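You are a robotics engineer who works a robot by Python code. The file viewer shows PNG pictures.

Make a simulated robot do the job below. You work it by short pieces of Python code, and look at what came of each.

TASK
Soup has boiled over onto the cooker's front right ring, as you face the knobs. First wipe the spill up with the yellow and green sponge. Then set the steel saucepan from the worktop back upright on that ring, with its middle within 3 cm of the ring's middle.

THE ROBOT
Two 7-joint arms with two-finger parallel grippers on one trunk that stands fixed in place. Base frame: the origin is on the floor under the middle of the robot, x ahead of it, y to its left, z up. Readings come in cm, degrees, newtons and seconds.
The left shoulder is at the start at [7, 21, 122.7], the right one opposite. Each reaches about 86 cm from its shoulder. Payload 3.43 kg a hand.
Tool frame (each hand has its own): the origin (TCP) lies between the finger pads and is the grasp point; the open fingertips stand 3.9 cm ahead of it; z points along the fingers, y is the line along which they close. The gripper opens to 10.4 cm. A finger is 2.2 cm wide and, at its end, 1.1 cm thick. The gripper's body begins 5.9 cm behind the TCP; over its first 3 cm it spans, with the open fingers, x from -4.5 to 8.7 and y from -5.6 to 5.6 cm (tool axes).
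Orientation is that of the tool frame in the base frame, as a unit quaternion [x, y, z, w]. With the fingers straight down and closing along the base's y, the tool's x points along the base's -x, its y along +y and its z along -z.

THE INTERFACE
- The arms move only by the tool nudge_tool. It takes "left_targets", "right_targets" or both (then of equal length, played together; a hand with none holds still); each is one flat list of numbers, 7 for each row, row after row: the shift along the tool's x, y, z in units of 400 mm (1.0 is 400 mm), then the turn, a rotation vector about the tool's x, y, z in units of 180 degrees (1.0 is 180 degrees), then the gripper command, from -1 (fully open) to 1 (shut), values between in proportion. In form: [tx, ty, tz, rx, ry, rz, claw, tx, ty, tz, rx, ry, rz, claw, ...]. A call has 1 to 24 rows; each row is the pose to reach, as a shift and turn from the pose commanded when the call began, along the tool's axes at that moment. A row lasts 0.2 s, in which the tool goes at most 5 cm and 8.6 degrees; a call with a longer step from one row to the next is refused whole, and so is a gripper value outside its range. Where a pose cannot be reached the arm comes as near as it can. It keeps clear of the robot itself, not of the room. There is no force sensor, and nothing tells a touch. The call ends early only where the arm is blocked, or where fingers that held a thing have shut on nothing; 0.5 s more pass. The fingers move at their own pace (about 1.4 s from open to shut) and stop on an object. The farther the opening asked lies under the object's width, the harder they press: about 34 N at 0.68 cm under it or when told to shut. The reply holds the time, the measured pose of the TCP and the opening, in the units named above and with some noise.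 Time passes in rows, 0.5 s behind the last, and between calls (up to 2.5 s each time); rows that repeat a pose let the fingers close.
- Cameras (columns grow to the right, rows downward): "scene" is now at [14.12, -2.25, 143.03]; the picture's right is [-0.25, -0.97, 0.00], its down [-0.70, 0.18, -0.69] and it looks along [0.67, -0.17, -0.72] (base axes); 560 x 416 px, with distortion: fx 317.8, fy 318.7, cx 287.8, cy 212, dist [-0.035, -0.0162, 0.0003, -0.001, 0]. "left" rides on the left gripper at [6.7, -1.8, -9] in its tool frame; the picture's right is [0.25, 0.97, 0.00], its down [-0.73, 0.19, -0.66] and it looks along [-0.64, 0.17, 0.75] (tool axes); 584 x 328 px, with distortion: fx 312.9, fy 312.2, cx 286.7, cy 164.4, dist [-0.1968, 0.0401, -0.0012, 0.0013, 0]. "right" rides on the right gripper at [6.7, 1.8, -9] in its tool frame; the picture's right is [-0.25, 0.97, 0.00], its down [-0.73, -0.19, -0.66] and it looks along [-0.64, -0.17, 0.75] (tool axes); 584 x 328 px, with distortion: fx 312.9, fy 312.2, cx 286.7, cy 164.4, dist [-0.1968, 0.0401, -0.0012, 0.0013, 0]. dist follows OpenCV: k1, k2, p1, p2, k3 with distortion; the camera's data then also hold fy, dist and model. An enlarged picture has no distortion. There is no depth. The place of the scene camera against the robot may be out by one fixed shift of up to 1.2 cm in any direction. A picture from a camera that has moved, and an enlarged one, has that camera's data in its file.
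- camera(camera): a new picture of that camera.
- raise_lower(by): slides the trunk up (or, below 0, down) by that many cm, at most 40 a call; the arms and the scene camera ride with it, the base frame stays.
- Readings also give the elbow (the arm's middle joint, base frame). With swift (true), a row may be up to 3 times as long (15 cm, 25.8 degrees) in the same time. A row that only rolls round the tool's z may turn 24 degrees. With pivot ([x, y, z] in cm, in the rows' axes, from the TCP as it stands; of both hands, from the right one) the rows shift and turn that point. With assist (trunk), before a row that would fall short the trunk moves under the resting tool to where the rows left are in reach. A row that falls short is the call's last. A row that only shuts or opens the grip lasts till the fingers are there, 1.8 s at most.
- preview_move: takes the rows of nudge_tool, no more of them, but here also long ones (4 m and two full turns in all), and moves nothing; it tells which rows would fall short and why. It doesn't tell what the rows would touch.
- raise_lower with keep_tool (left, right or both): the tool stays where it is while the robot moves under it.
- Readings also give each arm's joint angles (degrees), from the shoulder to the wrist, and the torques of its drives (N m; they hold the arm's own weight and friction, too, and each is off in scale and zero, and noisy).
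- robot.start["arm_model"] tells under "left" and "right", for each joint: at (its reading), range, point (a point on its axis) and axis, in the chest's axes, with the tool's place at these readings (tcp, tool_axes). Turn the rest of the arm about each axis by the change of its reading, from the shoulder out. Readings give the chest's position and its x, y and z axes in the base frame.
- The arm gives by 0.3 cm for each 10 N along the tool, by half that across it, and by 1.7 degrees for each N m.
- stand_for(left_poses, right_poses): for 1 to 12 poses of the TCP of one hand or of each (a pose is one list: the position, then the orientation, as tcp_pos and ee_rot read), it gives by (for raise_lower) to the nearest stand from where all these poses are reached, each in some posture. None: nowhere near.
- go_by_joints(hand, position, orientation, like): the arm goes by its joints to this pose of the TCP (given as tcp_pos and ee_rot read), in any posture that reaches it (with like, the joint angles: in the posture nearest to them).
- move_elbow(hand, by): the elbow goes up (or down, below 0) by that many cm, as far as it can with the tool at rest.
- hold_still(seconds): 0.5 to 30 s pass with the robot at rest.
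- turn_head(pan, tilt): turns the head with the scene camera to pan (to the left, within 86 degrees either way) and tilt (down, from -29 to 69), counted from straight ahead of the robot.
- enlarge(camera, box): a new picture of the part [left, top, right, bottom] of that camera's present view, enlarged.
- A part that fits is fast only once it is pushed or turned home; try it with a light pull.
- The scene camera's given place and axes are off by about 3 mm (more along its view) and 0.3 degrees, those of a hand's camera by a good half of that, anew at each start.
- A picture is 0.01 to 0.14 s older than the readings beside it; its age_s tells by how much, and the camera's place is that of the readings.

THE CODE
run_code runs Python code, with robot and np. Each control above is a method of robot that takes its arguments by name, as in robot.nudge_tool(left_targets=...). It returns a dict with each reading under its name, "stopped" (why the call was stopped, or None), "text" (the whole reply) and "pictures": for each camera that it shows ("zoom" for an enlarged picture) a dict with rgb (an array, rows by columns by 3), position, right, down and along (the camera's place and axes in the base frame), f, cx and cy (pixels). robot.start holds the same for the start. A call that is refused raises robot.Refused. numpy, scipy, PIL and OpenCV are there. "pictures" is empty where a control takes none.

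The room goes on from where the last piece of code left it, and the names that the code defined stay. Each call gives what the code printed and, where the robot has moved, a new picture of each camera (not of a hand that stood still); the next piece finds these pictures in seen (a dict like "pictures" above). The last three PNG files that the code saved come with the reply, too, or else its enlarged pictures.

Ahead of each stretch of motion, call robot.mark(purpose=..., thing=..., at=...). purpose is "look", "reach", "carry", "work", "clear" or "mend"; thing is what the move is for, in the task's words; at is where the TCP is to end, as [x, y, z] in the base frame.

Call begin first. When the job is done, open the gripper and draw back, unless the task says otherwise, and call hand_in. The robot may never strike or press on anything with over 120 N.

Request:
begin()

```text
The code runs in /workdir/runs/start0.
clock: 0.0
left_tcp_pos: [48.28, 18.01, 115.74]
left_ee_rot: [-0.001, 1.0, 0.0, 0.0]
left_opening: 10.4
left_joint angles: [129.6, 29.5, -109.6, 103.3, -83.7, 33.2, 159.7]
left_joint torques: [22.45, -2.4, 8.7, -2.83, 0.07, 0.11, -0.12]
left_elbow: [32.59, 36.11, 142.64]
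right_tcp_pos: [41.23, -16.81, 118.79]
right_ee_rot: [0.0, 1.0, 0.0, 0.001]
right_opening: 10.39
right_joint angles: [135.6, 32.8, -102.8, 118.0, -83.6, 39.2, 173.1]
right_joint torques: [14.77, -3.25, 5.29, -4.51, 0.19, 0.03, 0.02]
right_elbow: [29.73, -37.7, 144.59]
trunk travel left (down, up): [-72.2, 21.8]
chest position: [0.5, 0.0, 122.71]
chest axes: [[1.0, 0.0, -0.0038], [0.0, 1.0, 0.0], [0.0038, 0.0, 1.0]]
head pan, tilt: [-14.6, 46.1]
at 0 s; pictures: scene, right, left
```

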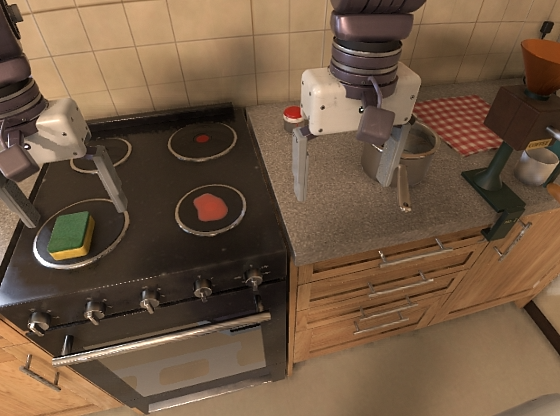

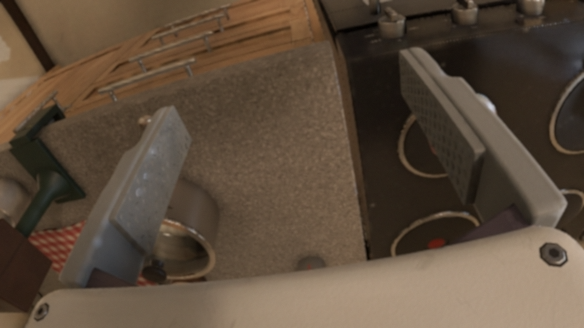

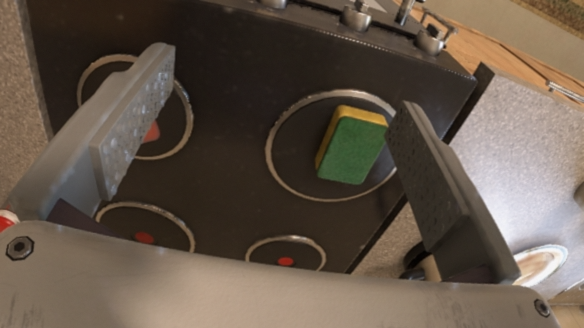

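```python
import numpy as np, cv2
from PIL import Image
print(robot.start.keys())
for k,p in robot.start['pictures'].items():
    print(k,{a:(b if a!='rgb' else b.shape) for a,b in p.items()})
print(robot.start['arm_model'])
z1=robot.enlarge(camera='scene',box=[10,170,150,290])
z2=robot.enlarge(camera='scene',box=[150,160,280,260])
z3=robot.enlarge(camera='scene',box=[330,100,480,230])
for z in (z1,z2,z3):
    print({a:(b if a!='rgb' else b.shape) for a,b in z['pictures']['zoom'].items()})
```

```text
dict_keys(['stopped', 'text', 'clock', 'left_tcp_pos', 'left_ee_rot', 'left_opening', 'left_joint angles', 'left_joint torques', 'left_elbow', 'right_tcp_pos', 'right_ee_rot', 'right_opening', 'right_joint angles', 'right_joint torques', 'right_elbow', 'trunk travel left (down, up)', 'chest position', 'chest axes', 'head pan, tilt', 'pictures', 'arm_model'])
scene {'position': array([ 14.12,  -2.25, 143.03]), 'right': array([-2.523e-01, -9.677e-01,  9.000e-04]), 'down': array([-0.7002,  0.1819, -0.6904]), 'along': array([ 0.6679, -0.1748, -0.7234]), 'f': 317.8, 'cx': 287.8, 'cy': 212.0, 'fy': 318.7, 'dist': array([-0.035 , -0.0162,  0.0003, -0.001 ,  0.    ]), 'model': 'radial', 'age_s': 0.016, 'rgb': (416, 560, 3)}
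right {'position': array([ 34.63, -14.95, 127.73]), 'right': array([2.535e-01, 9.674e-01, 9.000e-04]), 'down': array([ 0.7298, -0.1918,  0.6562]), 'along': array([ 0.635 , -0.1657, -0.7545]), 'f': 312.9, 'cx': 286.7, 'cy': 164.4, 'fy': 312.2, 'dist': array([-0.1968,  0.0401, -0.0012,  0.0013,  0.    ]), 'model': 'radial', 'age_s': 0.04, 'rgb': (328, 584, 3)}
left {'position': array([ 41.64,  16.12, 124.6 ]), 'right': array([-2.527e-01,  9.676e-01, -9.000e-04]), 'down': array([0.7292, 0.191 , 0.6571]), 'along': array([ 0.6359,  0.1654, -0.7539]), 'f': 312.9, 'cx': 286.7, 'cy': 164.4, 'fy': 312.2, 'dist': array([-0.1968,  0.0401, -0.0012,  0.0013,  0.    ]), 'model': 'radial', 'age_s': 0.033, 'rgb': (328, 584, 3)}
{'left': {'at': [129.65, 29.53, -109.6, 103.32, -83.69, 33.16, 159.68], 'range': [[-66.0, 170.0], [-23.0, 147.0], [-147.0, 147.0], [2.0, 144.0], [-84.0, 84.0], [-115.0, 115.0], [-172.0, 172.0]], 'point': [[6.54, 13.89, 0.05], [6.54, 20.96, 0.05], [13.65, 26.21, 5.99], [31.99, 35.98, 19.98], [43.33, 16.53, 19.65], [47.25, 17.96, 13.34], [47.29, 17.96, 7.84]], 'axis': [[0.0, -1.0, 0.0], [-0.641, 0.0, 0.7676], [-0.6678, -0.4929, -0.5577], [0.4769, 0.2919, -0.8291], [-0.7815, -0.2908, -0.5519], [-0.3473, 0.9377, -0.0022], [-0.0064, 0.0, 1.0]], 'slides': [False, False, False, False, False, False, False], 'tcp': [47.38, 17.96, -6.61], 'tool_axes': [[-1.0, -0.0001, -0.0064], [-0.0001, 1.0, 0.0], [0.0064, 0.0, -1.0]]}, 'right': {'at': [135.64, 32.81, -102.8, 117.99, -83.6, 39.25, 173.09], 'range': [[-66.0, 170.0], [-23.0, 147.0], [-147.0, 147.0], [2.0, 144.0], [-84.0, 84.0], [-115.0, 115.0], [-172.0, 172.0]], 'point': [[6.54, -13.88, 0.05], [6.54, -20.95, 0.05], [12.77, -26.72, 6.47], [28.92, -37.71, 22.15], [35.49, -16.17, 22.2], [40.29, -16.75, 16.36], [40.33, -16.74,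 10.86]], 'axis': [[0.0, -1.0, 0.0], [0.7175, 0.0, -0.6965], [0.5854, -0.5419, 0.6031], [-0.6161, 0.1862, 0.7653], [0.7643, -0.0938, 0.6381], [0.1207, 0.9927, 0.0013], [0.0071, 0.0005, -1.0]], 'slides': [False, False, False, False, False, False, False], 'tcp': [40.43, -16.74, -3.59], 'tool_axes': [[-1.0, 0.0004, -0.0071], [0.0004, 1.0, 0.0005], [0.0071, 0.0005, -1.0]]}}
{'position': array([ 14.12,  -2.25, 143.03]), 'right': array([-2.523e-01, -9.677e-01,  9.000e-04]), 'down': array([-0.7002,  0.1819, -0.6904]), 'along': array([ 0.6679, -0.1748, -0.7234]), 'f': 1052.9, 'cx': 989.6, 'cy': 144.7, 'age_s': 0.016, 'rgb': (414, 560, 3)}
{'position': array([ 14.12,  -2.25, 143.03]), 'right': array([-2.523e-01, -9.677e-01,  9.000e-04]), 'down': array([-0.7002,  0.1819, -0.6904]), 'along': array([ 0.6679, -0.1748, -0.7234]), 'f': 1307.2, 'cx': 581.5, 'cy': 215.1, 'age_s': 0.016, 'rgb': (414, 560, 3)}
{'position': array([ 14.12,  -2.25, 143.03]), 'right': array([-2.523e-01, -9.677e-01,  9.000e-04]), 'down': array([-0.7002,  0.1819, -0.6904]), 'along': array([ 0.6679, -0.1748, -0.7234]), 'f': 991.0, 'cx': -93.2, 'cy': 356.7, 'age_s': 0.016, 'rgb': (414, 560, 3)}
at 0 s; pictures: 002_zoom.png, 003_zoom.png, 004_zoom.png
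```

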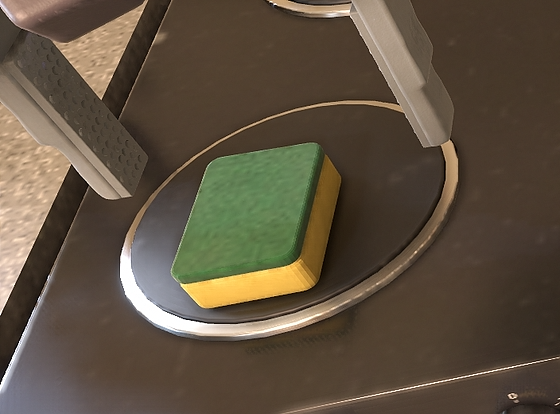

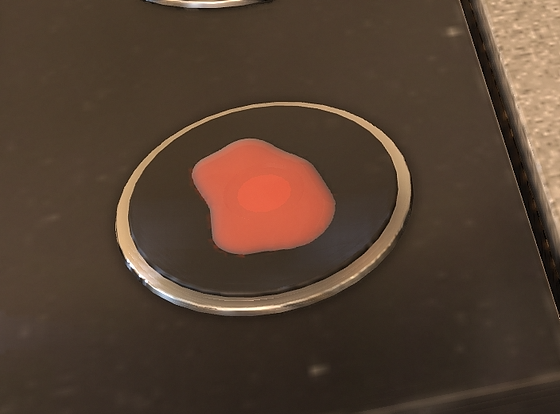

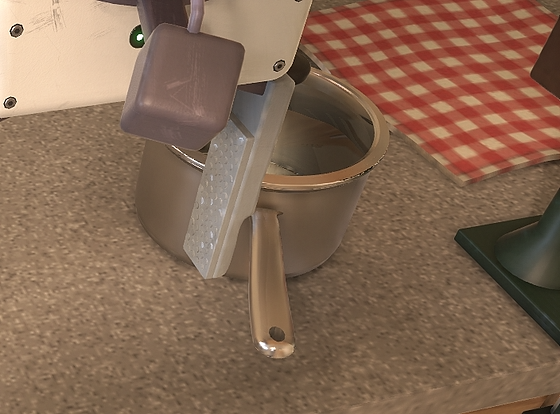

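```python
from scipy.spatial.transform import Rotation as Rot
from scipy.optimize import least_squares
def ray(p,u,v):
    if p.get('dist') is not None:
        K=np.array([[p['f'],0,p['cx']],[0,p.get('fy',p['f']),p['cy']],[0,0,1]])
        q=cv2.undistortPointsIter(np.array([[[u,v]]],float),K,np.array(p['dist']),None,None,(3,100,1e-9))[0,0]
    else:
        q=[(u-p['cx'])/p['f'],(v-p['cy'])/p['f']]
    d=q[0]*np.array(p['right'])+q[1]*np.array(p['down'])+np.array(p['along'])
    return np.array(p['position']),d/np.linalg.norm(d)
def onz(p,u,v,z):
    o,d=ray(p,u,v); return o+d*(z-o[2])/d[2]
def proj(p,X):
    X=np.atleast_2d(X)-np.array(p['position'])
    c=np.stack([X@p['right'],X@p['down'],X@p['along']],1)
    K=np.array([[p['f'],0,p['cx']],[0,p.get('fy',p['f']),p['cy']],[0,0,1]])
    d=np.array(p['dist']) if p.get('dist') is not None else np.zeros(5)
    return cv2.projectPoints(c,np.zeros(3),np.zeros(3),K,d)[0][:,0]
def tri(*obs):
    A=np.zeros((3,3));b=np.zeros(3);rs=[]
    for p,u,v in obs:
        o,d=ray(p,u,v);M=np.eye(3)-np.outer(d,d);A+=M;b+=M@o;rs.append((o,M))
    X=np.linalg.solve(A,b)
    return X.round(2),[round(float(np.linalg.norm(M@(X-o))),2) for o,M in rs]
def Z(cam,box): return robot.enlarge(camera=cam,box=box)['pictures']['zoom']
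S0=robot.start['pictures']
zs_sp=z1['pictures']['zoom'];zs_ring=z2['pictures']['zoom'];zs_pan=z3['pictures']['zoom']
zl_sp=Z('left',[250,80,430,210])
zl_ring=Z('left',[60,40,240,180])
zr_pan=Z('right',[90,90,290,300])
```

```text
at 0 s; pictures: 005_zoom.png, 006_zoom.png, 007_zoom.png
```

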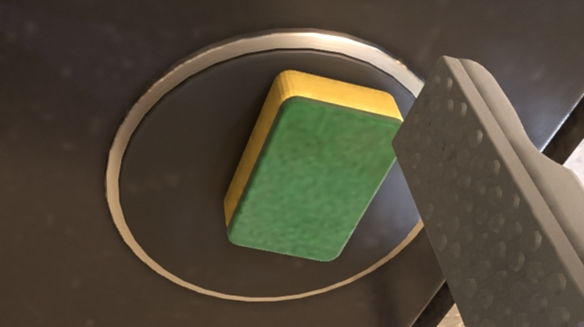

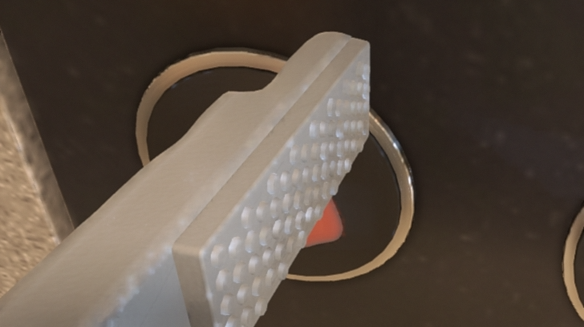

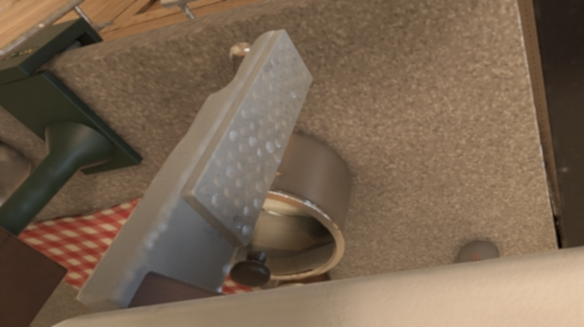

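```python
print('FL',tri((zs_sp,208,158),(zl_sp,335,264)))
print('FR',tri((zs_sp,323,141),(zl_sp,226,242)))
print('NR',tri((zs_sp,297,260),(zl_sp,290,97)))
print('NL',tri((zs_sp,168,281),(zl_sp,409,122)))
print('NRb',tri((zs_sp,313,289),(zl_sp,282,69)))
print('red dot back right',tri((S0['scene'],202,139),(S0['left'],144,238),(S0['right'],436,244)))
print('handle tip',tri((zs_pan,276,352),(zr_pan,238,48)))
# rings
def fitcirc(obs,x0):
    def res(x):
        r=[]
        for p,pts in obs:
            for u,v in pts:
                P=onz(p,u,v,x[2]); r.append(np.hypot(P[0]-x[0],P[1]-x[1])-x[3])
        return r
    s=least_squares(res,x0); return s.x.round(2),np.round(s.fun,2)
print(fitcirc([(zs_sp,[(120,268),(150,196),(250,124),(355,100),(459,170),(420,252),(330,313),(225,336),(150,318)]),
               (zl_sp,[(106,185),(140,98),(220,43),(300,29),(390,58),(135,255),(260,302),(350,281),(410,240)])],[60,30,90,10]))
print(fitcirc([(zs_ring,[(116,220),(150,153),(280,101),(370,128),(412,190),(370,263),(240,314),(150,287)]),
               (zl_ring,[(136,125),(160,74),(230,48),(414,200),(400,150),(390,255),(325,281)])],[60,0,90,8]))
a=Z('scene',[160,110,250,180]);b=Z('right',[370,100,500,270]);c=Z('left',[80,190,340,290])
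```

```text
FL (array([ 63.09,  29.78, 100.47]), [0.38, 0.38])
FR (array([65.96, 25.62, 97.51]), [0.54, 0.54])
NR (array([56.9 , 25.5 , 97.61]), [0.45, 0.45])
NL (array([55.53, 30.18, 99.5 ]), [0.11, 0.11])
NRb (array([56.95, 25.66, 95.08]), [0.31, 0.31])
red dot back right (array([94.21,  1.9 , 92.13]), [0.43, 0.37, 0.07])
handle tip (array([ 46.2 , -32.2 , 103.09]), [0.16, 0.16])
(array([63.91, 27.88, 94.7 ,  8.97]), array([-0.08,  0.21,  0.54,  0.63,  0.52,  0.39,  0.14, -0.18, -0.25,
       -0.6 , -0.35,  0.  ,  0.21,  0.12, -0.59, -0.39, -0.28, -0.05]))
(array([65.72,  2.02, 92.65,  7.84]), array([-0.25,  0.11,  0.53,  0.12,  0.23, -0.27, -0.26, -0.39, -0.41,
       -0.05,  0.46,  0.37,  0.6 , -0.21, -0.58]))
at 0 s; pictures: 008_zoom.png, 009_zoom.png, 010_zoom.png
```

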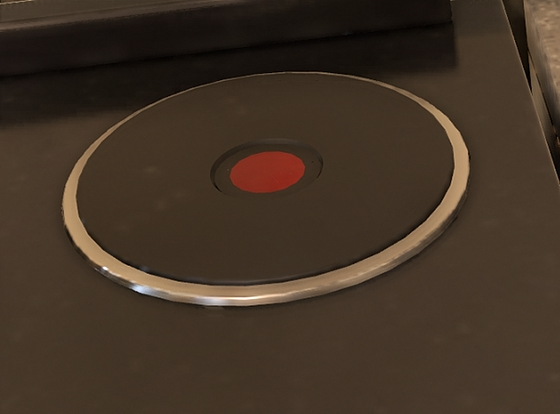

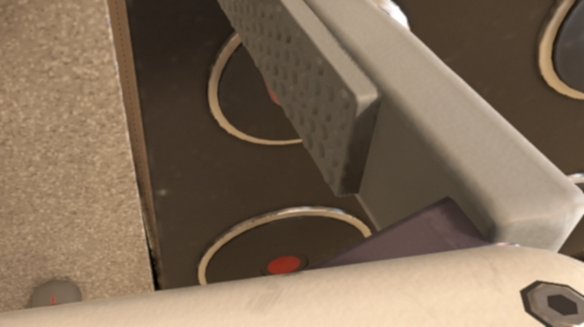

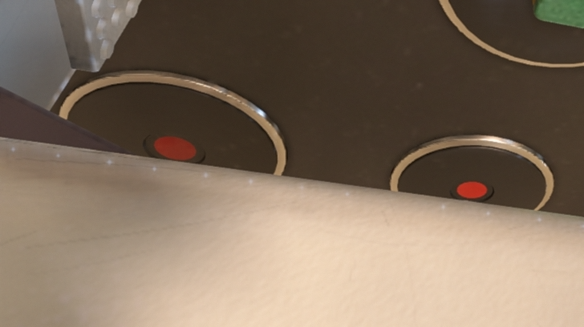

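```python
zs_br,zr_rings,zl_back=a,b,c
from PIL import ImageDraw
def overlay(p,pts,name,scale=2,col=(0,255,255)):
    im=Image.fromarray(p['rgb']).resize((p['rgb'].shape[1]*scale,p['rgb'].shape[0]*scale),Image.LANCZOS)
    d=ImageDraw.Draw(im)
    if len(pts):
        for u,v in proj(p,np.array(pts,float)):
            u=(u+.5)*scale;v=(v+.5)*scale
            d.ellipse([u-2,v-2,u+2,v+2],fill=col)
    im.save(name)
def tips(t):
    return [np.array(t)+[sx*1.1,sy*w,-3.9] for sx in(-1,1) for sy in(-1,1) for w in(5.2,6.3)]
f1=Z('scene',[10,160,140,256]);f2=Z('scene',[280,130,410,226])
overlay(f1,tips(robot.start['left_tcp_pos']),'f1.png');overlay(f2,tips(robot.start['right_tcp_pos']),'f2.png')
print(tri((zs_br,267.5,172),(zr_rings,284,265),(zl_back,175,148)))
print(tri((zr_rings,284,265),(zl_back,175,148)))
```

```text
(array([94.1 ,  1.89, 92.15]), [0.53, 0.17, 0.41])
(array([93.86,  2.02, 92.01]), [0.15, 0.15])
at 0 s; pictures: f1.png, f2.png
```

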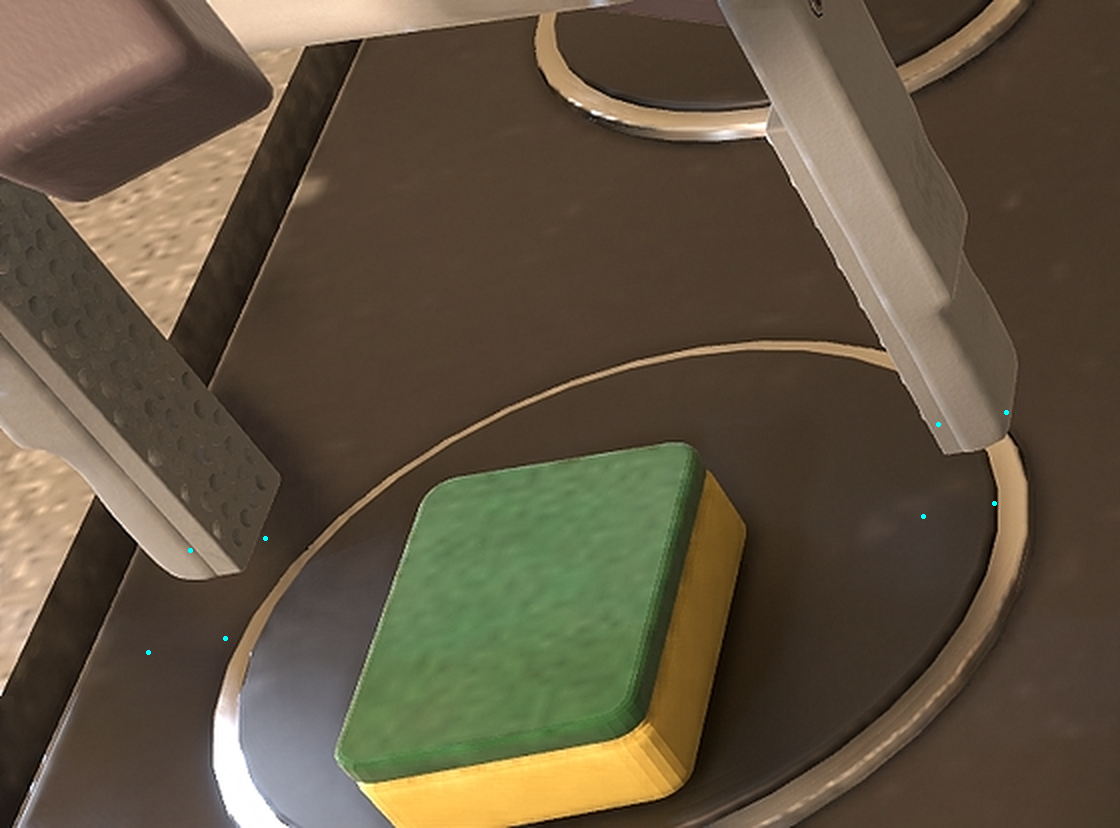

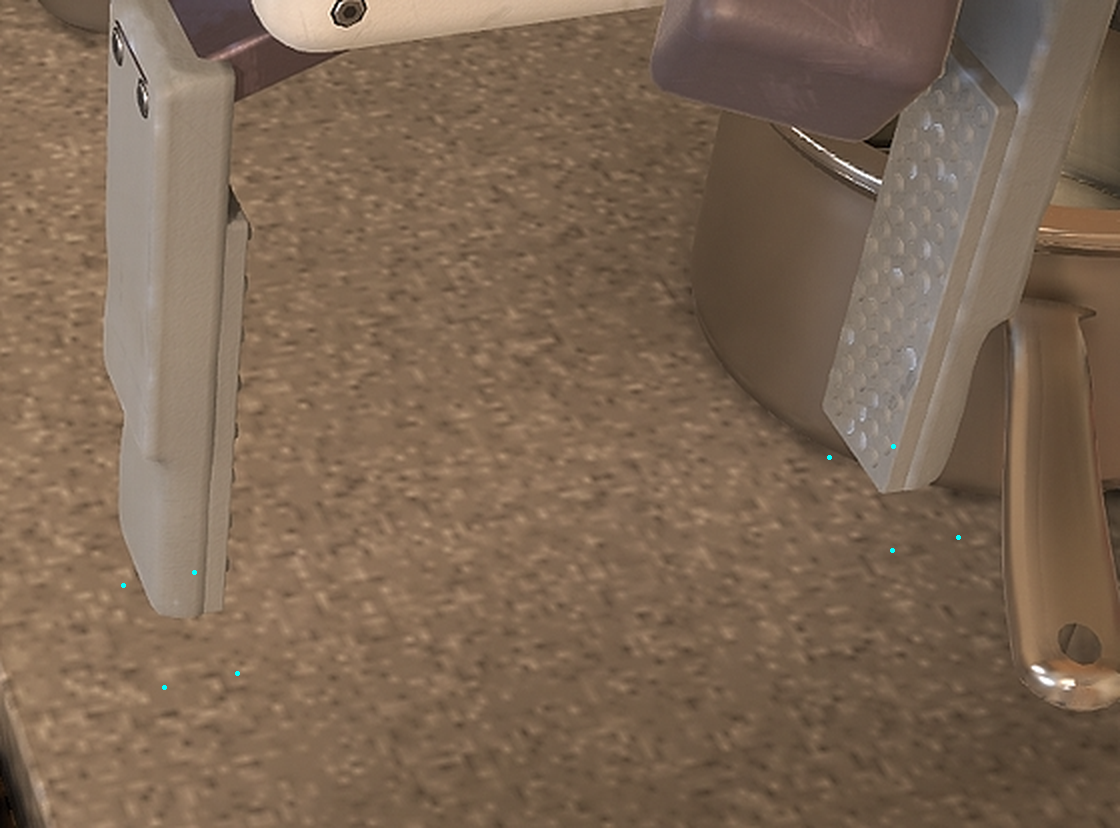

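```python
TL=np.array(robot.start['left_tcp_pos']);TR=np.array(robot.start['right_tcp_pos'])
def adj(p,x):
    q=dict(p);R=Rot.from_rotvec(np.radians(x[3:6])).as_matrix()
    q['position']=np.array(p['position'])+x[:3]
    for k in('right','down','along'):q[k]=R@np.array(p[k])
    return q
h=lambda u,v:(u/2-.5,v/2-.5)
known=[('s',f1,h(243,572),TL+[-1.1,5.2,-3.9]),('s',f1,h(281,476),TL+[1.1,5.2,-3.9]),('s',f1,h(943,453),TL+[-1.1,-5.2,-3.9]),
('s',f2,h(222,610),TR+[-1.1,5.2,-3.9]),('s',f2,h(884,492),TR+[-1.1,-5.2,-3.9]),('s',f2,h(823,405),TR+[1.1,-5.2,-3.9]),
('l',zl_sp,(442,56),TL+[-1.1,5.2,-3.9]),('l',zl_sp,(391,142),TL+[1.1,5.2,-3.9]),('l',zl_ring,(369,41),TL+[-1.1,-5.2,-3.9]),('l',zl_ring,(369,138),TL+[1.1,-5.2,-3.9]),
('r',zr_pan,(285,29),TR+[-1.1,-5.2,-3.9]),('r',zr_pan,(313,78),TR+[1.1,-5.2,-3.9])]
for c,p,uv,X in known: print(c,uv,proj(p,X).round(1))
matches=[[('s',zs_br,267.5,172),('r',zr_rings,284,265),('l',zl_back,175,148)],
[('s',zs_pan,276,352),('r',zr_pan,238,48)],
[('s',zs_sp,323,141),('l',zl_sp,226,242)],[('s',zs_sp,297,260),('l',zl_sp,290,97)]]
rings=[[('s',zs_sp,[(120,268),(150,196),(459,170),(420,252),(330,313),(225,336),(150,318)]),
               ('l',zl_sp,[(106,185),(140,98),(220,43),(300,29),(390,58),(135,255),(260,302),(350,281),(410,240)])],
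[('s',zs_ring,[(116,220),(150,153),(280,101),(370,128),(412,190),(370,263),(240,314),(150,287)]),
               ('l',zl_ring,[(136,125),(160,74),(230,48),(414,200),(400,150),(390,255),(325,281)]),('r',zr_rings,[(208,90),(220,52),(225,128),(275,144)])],
[('s',zs_br,[(63,210),(110,130),(285,71),(420,102),(469,165),(400,256),(220,305),(110,277)]),('r',zr_rings,[(198,275),(230,232),(310,207),(360,220)]),('l',zl_back,[(62,110),(140,72),(230,93),(286,160)])]]
def res(x):
    C={'s':x[0:6],'l':x[6:12],'r':x[12:18]};r=[]
    r+=list(x[0:3]/0.8)+list(x[3:6]/0.25)+list(x[6:9]/.15)+list(x[9:12]/.2)+list(x[12:15]/.15)+list(x[15:18]/.2)
    for c,p,uv,X in known:
        o,d=ray(adj(p,C[c]),*uv); r+=list(np.cross(X-o,d)/0.12)
    for i,m in enumerate(matches):
        X=x[18+3*i:21+3*i]
        for c,p,u,v in m:
            o,d=ray(adj(p,C[c]),u,v); r+=list(np.cross(X-o,d)/(0.08 if i==0 else 0.25))
    k=18+3*len(matches);z=x[k]
    for i,rg in enumerate(rings):
        cx,cy,R=x[k+1+3*i:k+4+3*i]
        for c,p,pts in rg:
            q=adj(p,C[c])
            for u,v in pts:
                P=onz(q,u,v,z);r.append((np.hypot(P[0]-cx,P[1]-cy)-R)/.15)
    return np.array(r)
x0=np.r_[np.zeros(18),94,2,92,46,-32,103,66,26,96,57,26,96,92,65,29,10,65,2,8,94,2,10]
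s=least_squares(res,x0);x=s.x
print(x[:18].reshape(3,6).round(2));print(x[18:30].reshape(-1,3).round(2));print(x[30],x[31:].reshape(3,3).round(2),np.sqrt((s.fun**2).mean()))
cov=np.linalg.inv(s.jac.T@s.jac);print(np.sqrt(np.diag(cov)).round(2))
CS,CL,CR=x[:6],x[6:12],x[12:18]
```

```text
s (121.0, 285.5) [[112.4 318.9]]
s (140.0, 237.5) [[132.2 268.6]]
s (471.0, 226.0) [[461.4 257.7]]
s (110.5, 304.5) [[118.2 336.2]]
s (441.5, 245.5) [[445.9 274.7]]
s (411.0, 202.0) [[414.1 228.4]]
l (442, 56) [[440.4  57.4]]
l (391, 142) [[388.7 147.2]]
l (369, 41) [[378.1  45.5]]
l (369, 138) [[376.1 141.4]]
r (285, 29) [[282.4  21.5]]
r (313, 78) [[312.   73.3]]
[[-0.88  0.15 -0.26 -0.11  0.16  0.18]
 [ 0.08  0.07 -0.05  0.12  0.02 -0.12]
 [-0.1   0.   -0.1   0.05  0.2  -0.03]]
[[ 93.85   2.02  91.76]
 [ 47.08 -33.73 100.61]
 [ 68.03  27.    94.7 ]
 [ 58.56  27.04  94.44]]
91.38496218877366 [[66.06 29.56  9.74]
 [65.92  2.09  7.96]
 [93.8   2.1   9.7 ]] 0.5317580510909731
[0.11 0.15 0.12 0.13 0.13 0.13 0.07 0.07 0.1  0.16 0.14 0.15 0.09 0.1
 0.12 0.17 0.13 0.14 0.44 0.12 0.28 0.82 0.95 1.29 1.46 0.71 1.46 0.8
 0.54 1.09 0.22 0.21 0.16 0.07 0.2  0.08 0.05 0.34 0.12 0.07]
at 0 s; pictures: none, as the robot has not moved
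```

```python
A=lambda p:adj(p,CS)
for z in (94.5,95,95.5):
    print(z,'scene',[onz(A(f1),*h(*uv),z)[:2].round(1) for uv in[(432,480),(698,438),(632,708),(330,765)]])
    print(z,'left',[onz(adj(zl_sp,CL),*uv,z)[:2].round(1) for uv in[(335,264),(226,242),(290,97),(409,122)]])
for z in (91.8,92.2):
    print('bottom',[onz(A(zs_sp),*uv,z)[:2].round(1) for uv in[(343,176),(315,288),(200,310)]],[onz(adj(zl_sp,CL),*uv,z)[:2].round(1) for uv in[(223,200),(281,68),(392,93)]])
sp=[onz(A(zs_ring),*uv,92)[:2].round(1) for uv in[(191,170),(245,138),(305,160),(336,205),(300,245),(235,254),(212,235),(208,205),(264,193)]]
print('spill',sp)
print('plate',fitcirc([(A(zs_ring),[(129,215),(160,152),(280,106),(399,190),(360,255),(240,296),(160,272)]),(adj(zl_ring,CL),[(147,130),(175,85),(235,65),(401,200),(375,255),(325,274)])],[66,2,92,7]))
p1=Z('scene',[350,110,450,220]);p2=Z('right',[120,170,240,300]);p3=Z('scene',[260,60,560,290])
```

```text
94.5 scene [array([68.5, 33.6]), array([68.4, 27.2]), array([59.2, 27.2]), array([59.1, 33.7])]
94.5 left [array([68.3, 33.6]), array([68.2, 27.1]), array([58.5, 27.1]), array([58.4, 33.2])]
95 scene [array([67.9, 33.2]), array([67.8, 26.9]), array([58.7, 26.9]), array([58.6, 33.3])]
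95 left [array([67.8, 33.4]), array([67.7, 26.9]), array([58.2, 26.9]), array([58.1, 32.9])]
95.5 scene [array([67.3, 32.9]), array([67.3, 26.6]), array([58.2, 26.6]), array([58.2, 33. ])]
95.5 left [array([67.4, 33.1]), array([67.3, 26.7]), array([57.9, 26.7]), array([57.8, 32.6])]
bottom [array([67.7, 26.9]), array([58.6, 27.1]), array([58.6, 33.3])] [array([67.4, 26.9]), array([58.5, 27. ]), array([58.4, 33.1])]
bottom [array([67.3, 26.7]), array([58.2, 26.9]), array([58.2, 33. ])] [array([67.1, 26.7]), array([58.3, 26.9]), array([58.2, 32.8])]
spill [array([68.6,  5.8]), array([70.4,  2.7]), array([67.8, -0.4]), array([63.9, -1.7]), array([61.4,  0.5]), array([61.6,  3.9]), array([63.3,  5. ]), array([65.6,  5. ]), array([65.8,  2. ])]
plate (array([65.99,  2.01, 91.66,  7.22]), array([ 0.01,  0.07,  0.03,  0.07, -0.01,  0.01, -0.02,  0.01, -0.12,
        0.04,  0.06, -0.1 , -0.05]))
at 0 s; pictures: 013_zoom.png, 014_zoom.png, 015_zoom.png
```

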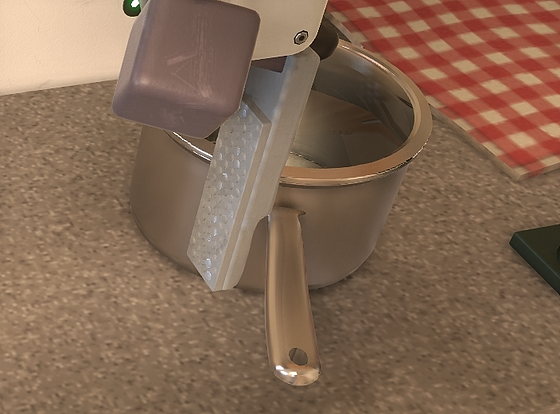

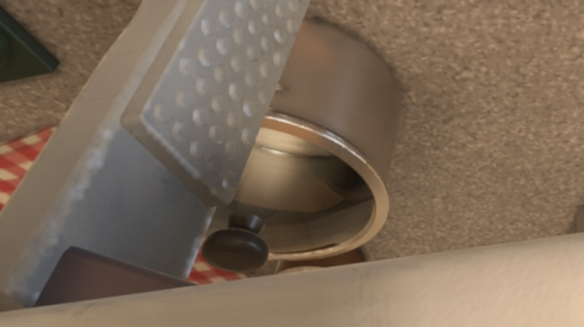

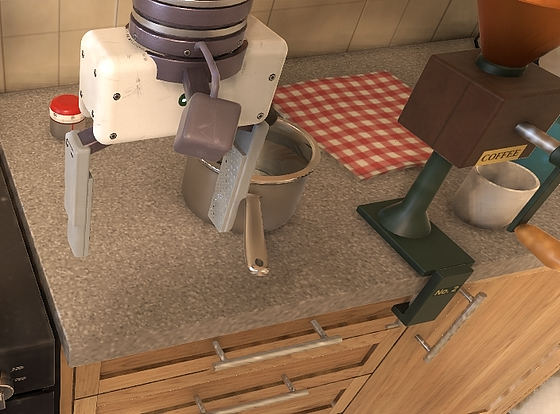

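```python
Rdown=Rot.from_quat([0,1,0,0])
cmd={'left':[TL.copy(),Rot.from_quat(robot.start['left_ee_rot']),-1.0],'right':[TR.copy(),Rot.from_quat(robot.start['right_ee_rot']),-1.0]}
def g_of(w): return float(np.clip(1-2*w/10.4,-1,1))
def rows(hand,poses,base=None):
    p0,R0,_=base or cmd[hand];out=[]
    for p,R,g in poses:
        out+=list(R0.inv().apply(np.array(p)-p0)/40)+list((R0.inv()*R).as_rotvec()/np.pi)+[g]
    return [float(v) for v in out]
def prev(hand,poses):
    r=robot.preview_move(**{hand+'_targets':rows(hand,poses)});print(r['text']);return r
prev('left',[(p,Rdown,-1) for p in [(56,25,110),(63,30,102),(63,30,96.7),(63,28,101),(65,10,101),(65,7,96.5),(64,-3,96.5),(68,-3,96.5),(68,7,96.5)]])
print(robot.stand_for(left_poses=[[63,30,96.7,0,1,0,0],[68,-3,96.5,0,1,0,0],[68,7,96.5,0,1,0,0],[64,-3,96.5,0,1,0,0]])['text'])
k=Z('scene',[10,240,290,360])
```

```text
left hand would fall short: row 7, 8, 9 (row 7: joint 3 at its end (1 is at the shoulder); short by 0.8 cm and 0.0 degrees; another posture of the arm reaches the last pose; with assist the robot looks for a place from which the rows are in reach)
by: None
at 0 s; pictures: scene, 018_zoom.png
```

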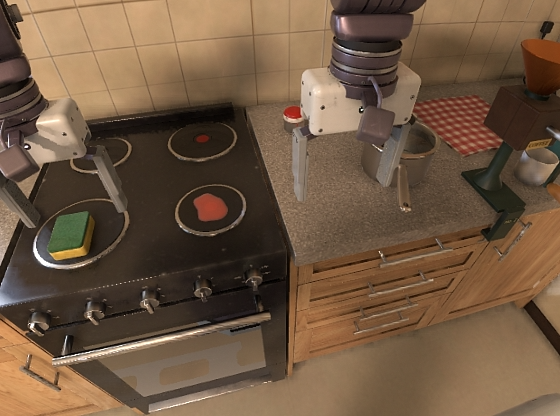

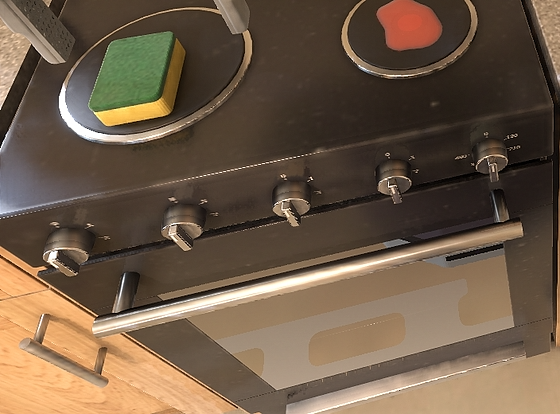

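```python
def Rt(tilt,yaw=0,roll=0):
    # fingers lean forward by tilt from straight down; yaw about base z; roll about tool z
    return Rot.from_euler('z',yaw,degrees=True)*Rot.from_euler('y',-tilt,degrees=True)*Rdown*Rot.from_euler('z',roll,degrees=True)
print(Rt(20).as_matrix().round(2))
for t in (12,20):
    R=Rt(t)
    prev('left',[(p,R,-1) for p in [(56,25,110),(61,30,102),(62,30,96.7),(63,28,101),(65,10,101),(65,7,96.5),(63,-3,96.5),(68,-3,96.5),(68,7,96.5),(62,30,100)]])
print('rim',fitcirc([(A(p1),[(432,122),(415,80),(380,55),(345,41),(415,158),(375,177),(320,185),(283,183),(200,159),(175,141)]),(adj(p2,CR),[(270,113),(320,128),(365,162),(389,205),(372,238),(330,256),(280,261)])],[63,-42,101,8]))
for z in(90,91):
  print('base',[onz(A(p1),*uv,z)[:2].round(1) for uv in[(131,205),(150,245),(190,272),(250,290),(330,284),(370,255)]])
  print('edge',[onz(A(p3),*uv,z)[:2].round(1) for uv in[(68,348),(400,275),(530,248)]],[onz(adj(S0['right'],CR),*uv,z)[:2].round(1) for uv in[(330,40),(200,76),(70,118)]])
```

```text
[[-0.94  0.    0.34]
 [ 0.    1.    0.  ]
 [-0.34  0.   -0.94]]
every row is in reach
every row is in reach
rim (array([ 32.19, -16.79, 128.5 ,   2.97]), array([-0.14,  0.06,  0.13,  0.13, -0.15, -0.12,  0.  ,  0.09,  0.27,
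        0.25,  0.04, -0.06, -0.15, -0.2 , -0.16, -0.05,  0.08]))
base [array([ 74.1, -38.3]), array([ 69.6, -37.8]), array([ 66.3, -39.2]), array([ 63.7, -42.3]), array([ 62.9, -47.9]), array([ 64.9, -52.1])]
edge [array([ 49.8, -13.1]), array([ 50.4, -59.6]), array([ 50.3, -81. ])] [array([ 48., -13.]), array([ 48.2, -30.3]), array([ 48.1, -53.5])]
base [array([ 73. , -37.6]), array([ 68.6, -37.1]), array([ 65.3, -38.5]), array([ 62.7, -41.6]), array([ 62., -47.]), array([ 63.9, -51.1])]
edge [array([ 49.1, -12.9]), array([ 49.7, -58.5]), array([ 49.6, -79.6])] [array([ 47.6, -13.1]), array([ 47.9, -29.9]), array([ 47.7, -52.5])]
at 0 s; pictures: scene
```

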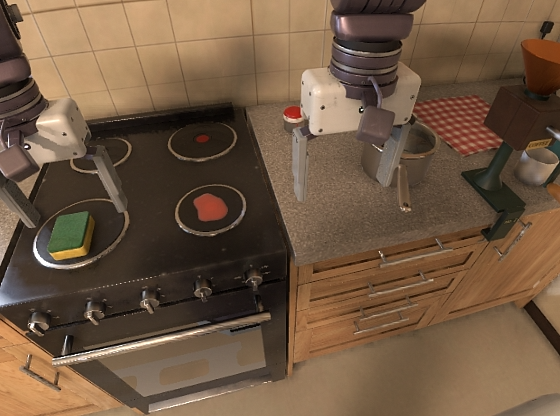

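```python
from scipy.interpolate import PchipInterpolator
from scipy.spatial.transform import Slerp
def path(hand,wps,v=3.5,w=7.0,ease=True,start=None,nmin=2):
    W=[tuple(start or cmd[hand])]+[(np.array(p,float),R,g) for p,R,g in wps]
    t=[0]
    for a,b in zip(W,W[1:]):
        t.append(t[-1]+max(np.linalg.norm(b[0]-a[0])/v,np.degrees((a[1].inv()*b[1]).magnitude())/w,1e-3))
    t=np.array(t);P=PchipInterpolator(t,np.array([a[0] for a in W]));S=Slerp(t,Rot.concatenate([a[1] for a in W]))
    n=max(nmin,int(np.ceil(t[-1]*(1.3 if ease else 1))))
    vel=np.ones(n)
    if ease:
        u=(np.arange(n)+.5)/n;vel=np.minimum(1,np.minimum(u,1-u)/0.23)
    s=np.minimum(np.cumsum(vel)/vel.sum()*t[-1],t[-1])
    return [(P(x),S(x),float(np.interp(x,t,[a[2] for a in W]))) for x in s]
LOG=[]
def go(hand,poses,**k):
    r=robot.nudge_tool(**{hand+'_targets':rows(hand,poses)},**k)
    cmd[hand]=[np.array(poses[-1][0],float),poses[-1][1],poses[-1][2]]
    e=np.degrees((cmd[hand][1].inv()*Rot.from_quat(r[hand+'_ee_rot'])).as_rotvec()).round(2)
    print('stopped',r['stopped'],'| t',r['clock'],'| cmd',cmd[hand][0].round(2),'meas',r[hand+'_tcp_pos'],'rot err',e,'open',r[hand+'_opening'])
    print(' q',r[hand+'_joint angles'],'tau',r[hand+'_joint torques'],'elbow',r[hand+'_elbow'],'chest',r['chest position'])
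    LOG.append(r);return r
RS=Rt(15)
P=path('left',[((58.5,28.3,106.5),Rt(12),g_of(9.2)),((61.7,30.1,99.8),RS,g_of(8.6))])
print(len(P));prev('left',P)
robot.mark(purpose='reach',thing='yellow and green sponge',at=[62.3,30.1,96.7])
r=go('left',P)
```

```text
10
every row is in reach
stopped None | t 3.3 | cmd [61.7 30.1 99.8] meas [61.54, 30.12, 99.7] rot err [0.01 0.07 0.11] open 8.48
 q [112.4, 38.1, -124.6, 86.4, -60.3, 7.5, 138.3] tau [27.5, -2.74, 9.6, -1.84, 0.29, -0.23, -0.01] elbow [35.03, 40.8, 132.4] chest [0.54, 0.05, 122.76]
at 3 s; pictures: scene, left
```

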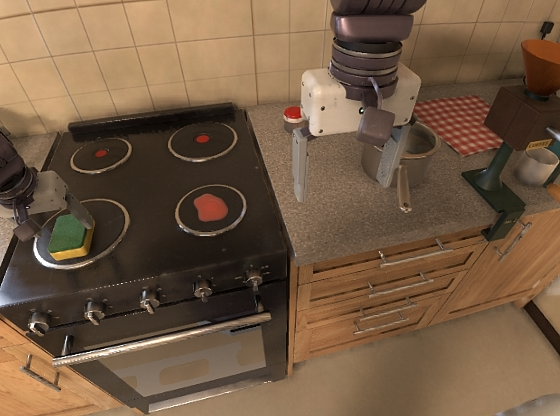

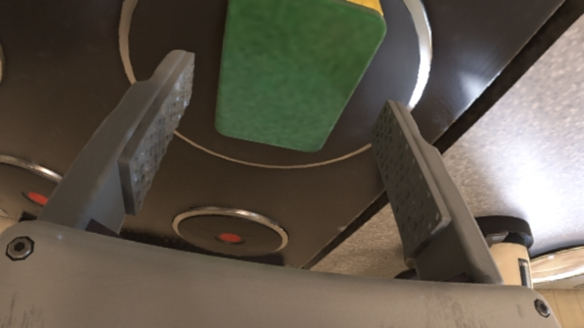

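```python
def toolpts(r,hand,pts):
    return np.array(r[hand+'_tcp_pos'])+Rot.from_quat(r[hand+'_ee_rot']).apply(np.array(pts,float))
def tipsr(r,hand):
    w=r[hand+'_opening']/2
    return toolpts(r,hand,[[sx*1.1,sy*w,3.9] for sx in(-1,1) for sy in(-1,1)])
L1=adj(seen['left'],CL);S1=A(seen['scene'])
box=[[x_,y_,95] for x_ in(58.2,67.75) for y_ in(26.9,33.25)]
overlay(L1,list(tipsr(r,'left'))+box,'a.png')
print(tri((L1,213,134),(adj(zl_sp,CL),224,243)),tri((L1,321,154),(adj(zl_sp,CL),335,264)))
print(tri((L1,230,238),(adj(zl_back,CL),472,190),(S1,101,153)))
zz=A(Z('scene',[0,180,140,284]));overlay(zz,list(tipsr(r,'left'))+box,'b.png')
```

```text
(array([67.76, 26.81, 95.09]), [0.01, 0.01]) (array([68.27, 33.68, 94.55]), [0.06, 0.06])
(array([94.2 , 29.59, 91.69]), [0.04, 0.09, 0.06])
at 3 s; pictures: a.png, b.png
```

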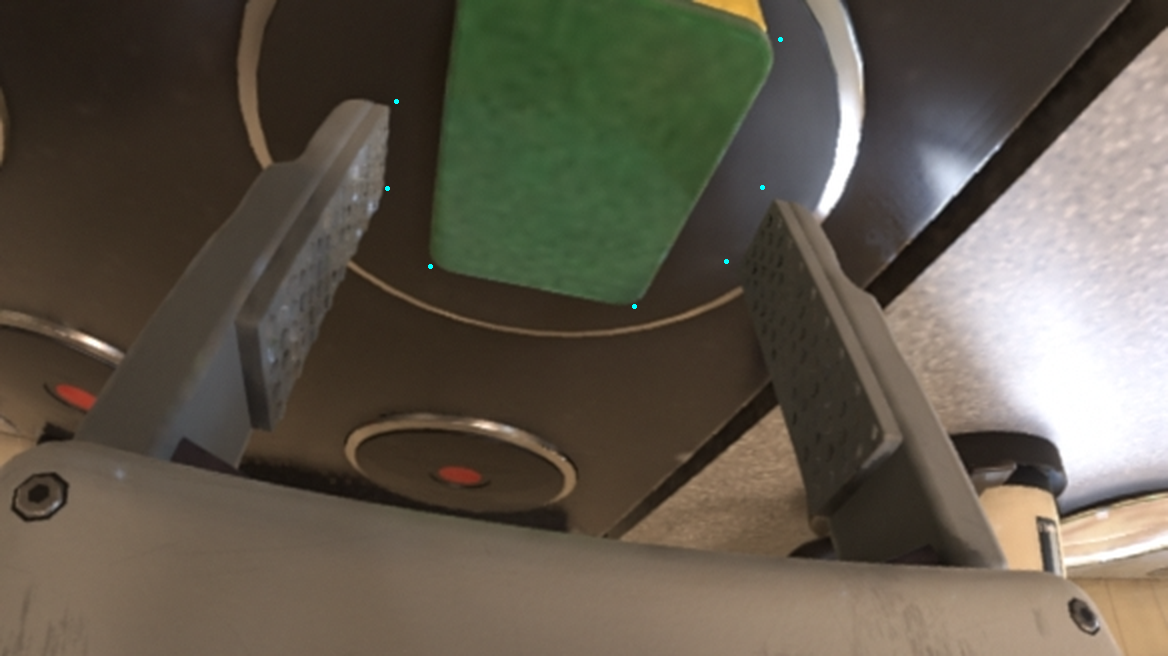

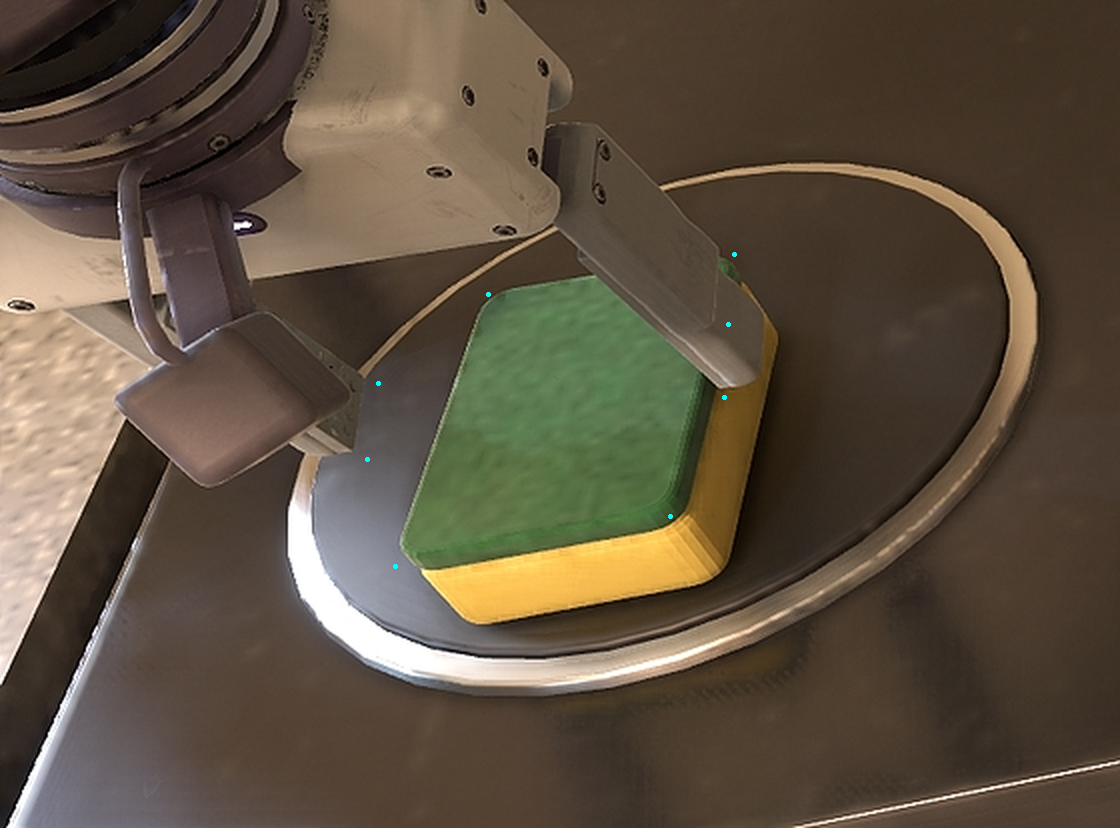

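```python
G=np.array([62.4,30.1,96.75]);gs=g_of(5.5)
P=path('left',[(G,RS,g_of(8.0))],v=1.5)+[(G,RS,gs)]
r=go('left',P);r_grip=r
```

```text
stopped None | t 5.0 | cmd [62.4  30.1  96.75] meas [62.25, 30.08, 96.9] rot err [0.13 0.07 0.1 ] open 5.55
 q [108.4, 37.5, -124.5, 83.9, -57.8, 5.9, 137.2] tau [27.88, -3.11, 9.13, -1.72, 0.32, -0.16, -0.06] elbow [35.78, 40.88, 130.73] chest [0.6, 0.03, 122.73]
at 5 s; pictures: scene, left
```

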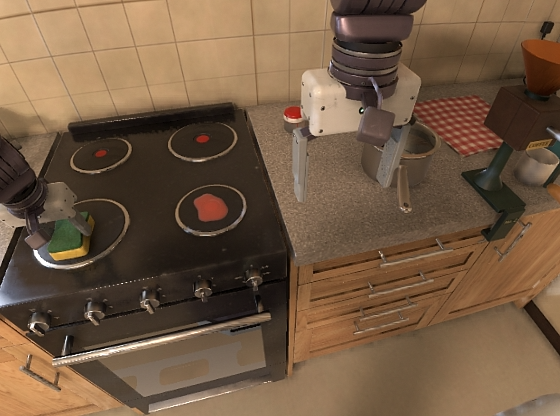

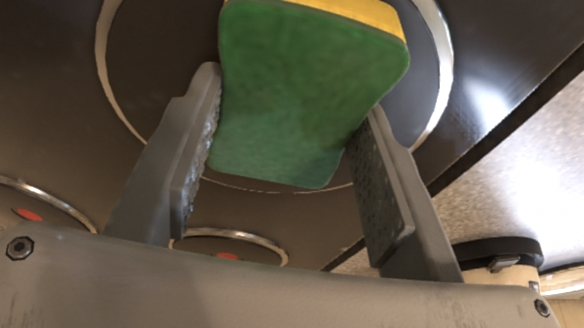

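```python
gs=g_of(4.7)
P=[(G,RS,gs)]+path('left',[((62.6,28.6,99.6),RS,gs),((63.6,19,101),RS,gs),((65.1,9.2,99.4),RS,gs),((65.3,8.0,96.9),RS,gs)],v=3.2)+[(np.array([65.3,8.0,96.35]),RS,gs)]
print(len(P));prev('left',P)
robot.mark(purpose='carry',thing='yellow and green sponge',at=[65.3,8.0,96.35])
r=go('left',P)
zz=A(Z('scene',[130,150,270,254]))
```

```text
13
every row is in reach
stopped None | t 8.4 | cmd [65.3   8.   96.35] meas [65.12, 7.84, 96.52] rot err [-0.1  -0.17  0.13] open 4.82
 q [102.9, 8.1, -118.3, 69.7, -62.0, 7.3, 154.0] tau [27.96, 0.32, 7.49, -2.04, 0.28, -0.07, -0.04] elbow [41.76, 23.36, 129.18] chest [0.45, -0.07, 122.76]
at 8 s; pictures: scene, left, 031_zoom.png
```

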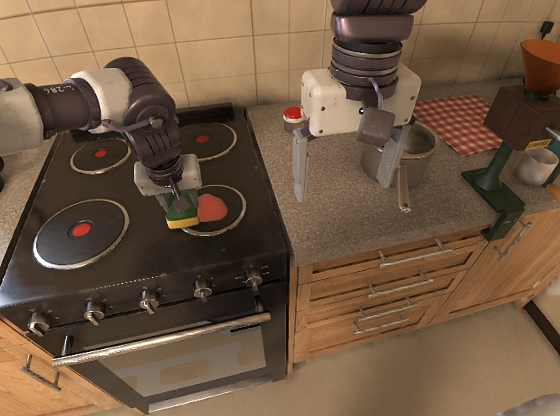

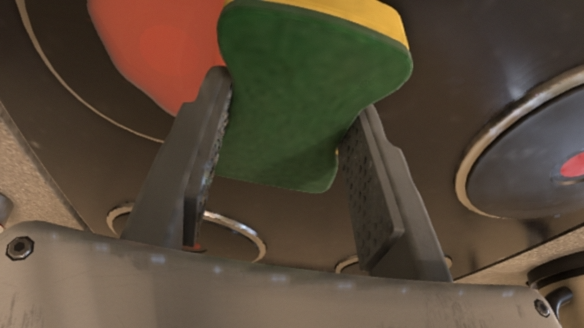

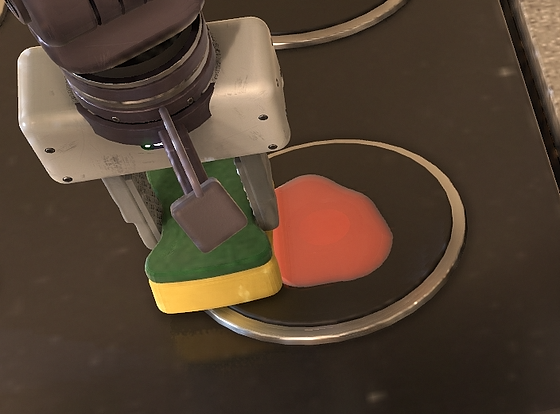

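```python
zw=96.25
def loop(n,z,ax=1.3,y0=8.0,y1=-2.2):
    out=[]
    for i in range(1,n+1):
        a=2*np.pi*i/n
        out.append((np.array([65.4-ax*np.sin(a),(y0+y1)/2+(y0-y1)/2*np.cos(a),z]),RS,gs))
    return out
P=loop(18,zw);prev('left',P)
robot.mark(purpose='work',thing='spill on the front right ring',at=[65.4,8.0,zw])
r=go('left',P)
zz=A(Z('scene',[130,150,270,254]))
```

```text
every row is in reach
stopped None | t 12.4 | cmd [65.4   8.   96.25] meas [65.49, 7.76, 96.37] rot err [ 0.24 -0.29  0.08] open 4.82
 q [101.0, 8.6, -114.4, 67.9, -64.7, 5.0, 151.3] tau [28.56, 0.18, 6.48, -1.83, -0.24, 0.15, -0.12] elbow [42.19, 23.31, 128.32] chest [0.5, -0.07, 122.75]
at 12 s; pictures: scene, left, 035_zoom.png
```

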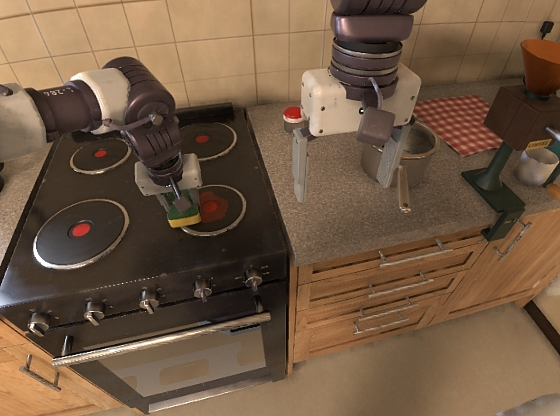

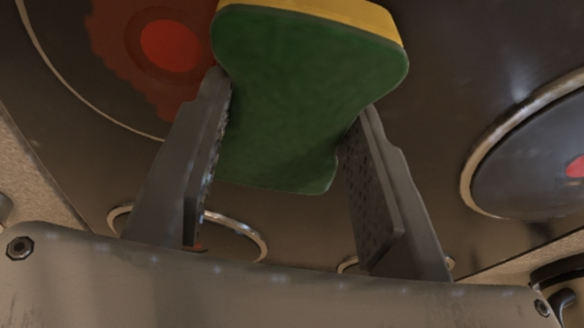

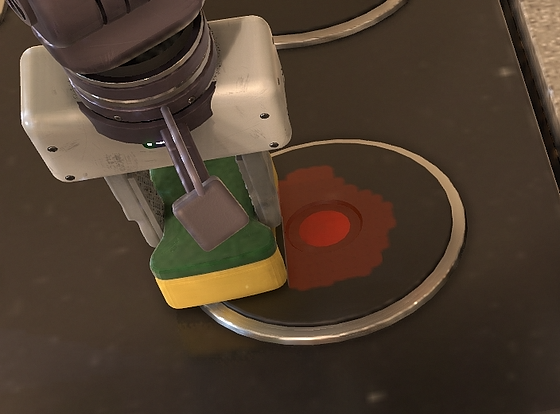

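```python
P=loop(18,zw,y1=-2.6);prev('left',P)
r=go('left',P)
zz=A(Z('scene',[150,165,260,247]))
```

```text
every row is in reach
stopped None | t 16.4 | cmd [65.4   8.   96.25] meas [65.23, 7.63, 96.57] rot err [ 0.24 -0.06  0.08] open 4.82
 q [101.3, 8.6, -114.4, 68.7, -64.9, 5.1, 151.9] tau [28.76, 0.85, 7.15, -1.73, -0.12, 0.12, -0.15] elbow [42.01, 23.28, 128.42] chest [0.45, -0.27, 122.72]
at 16 s; pictures: scene, 039_zoom.png
```

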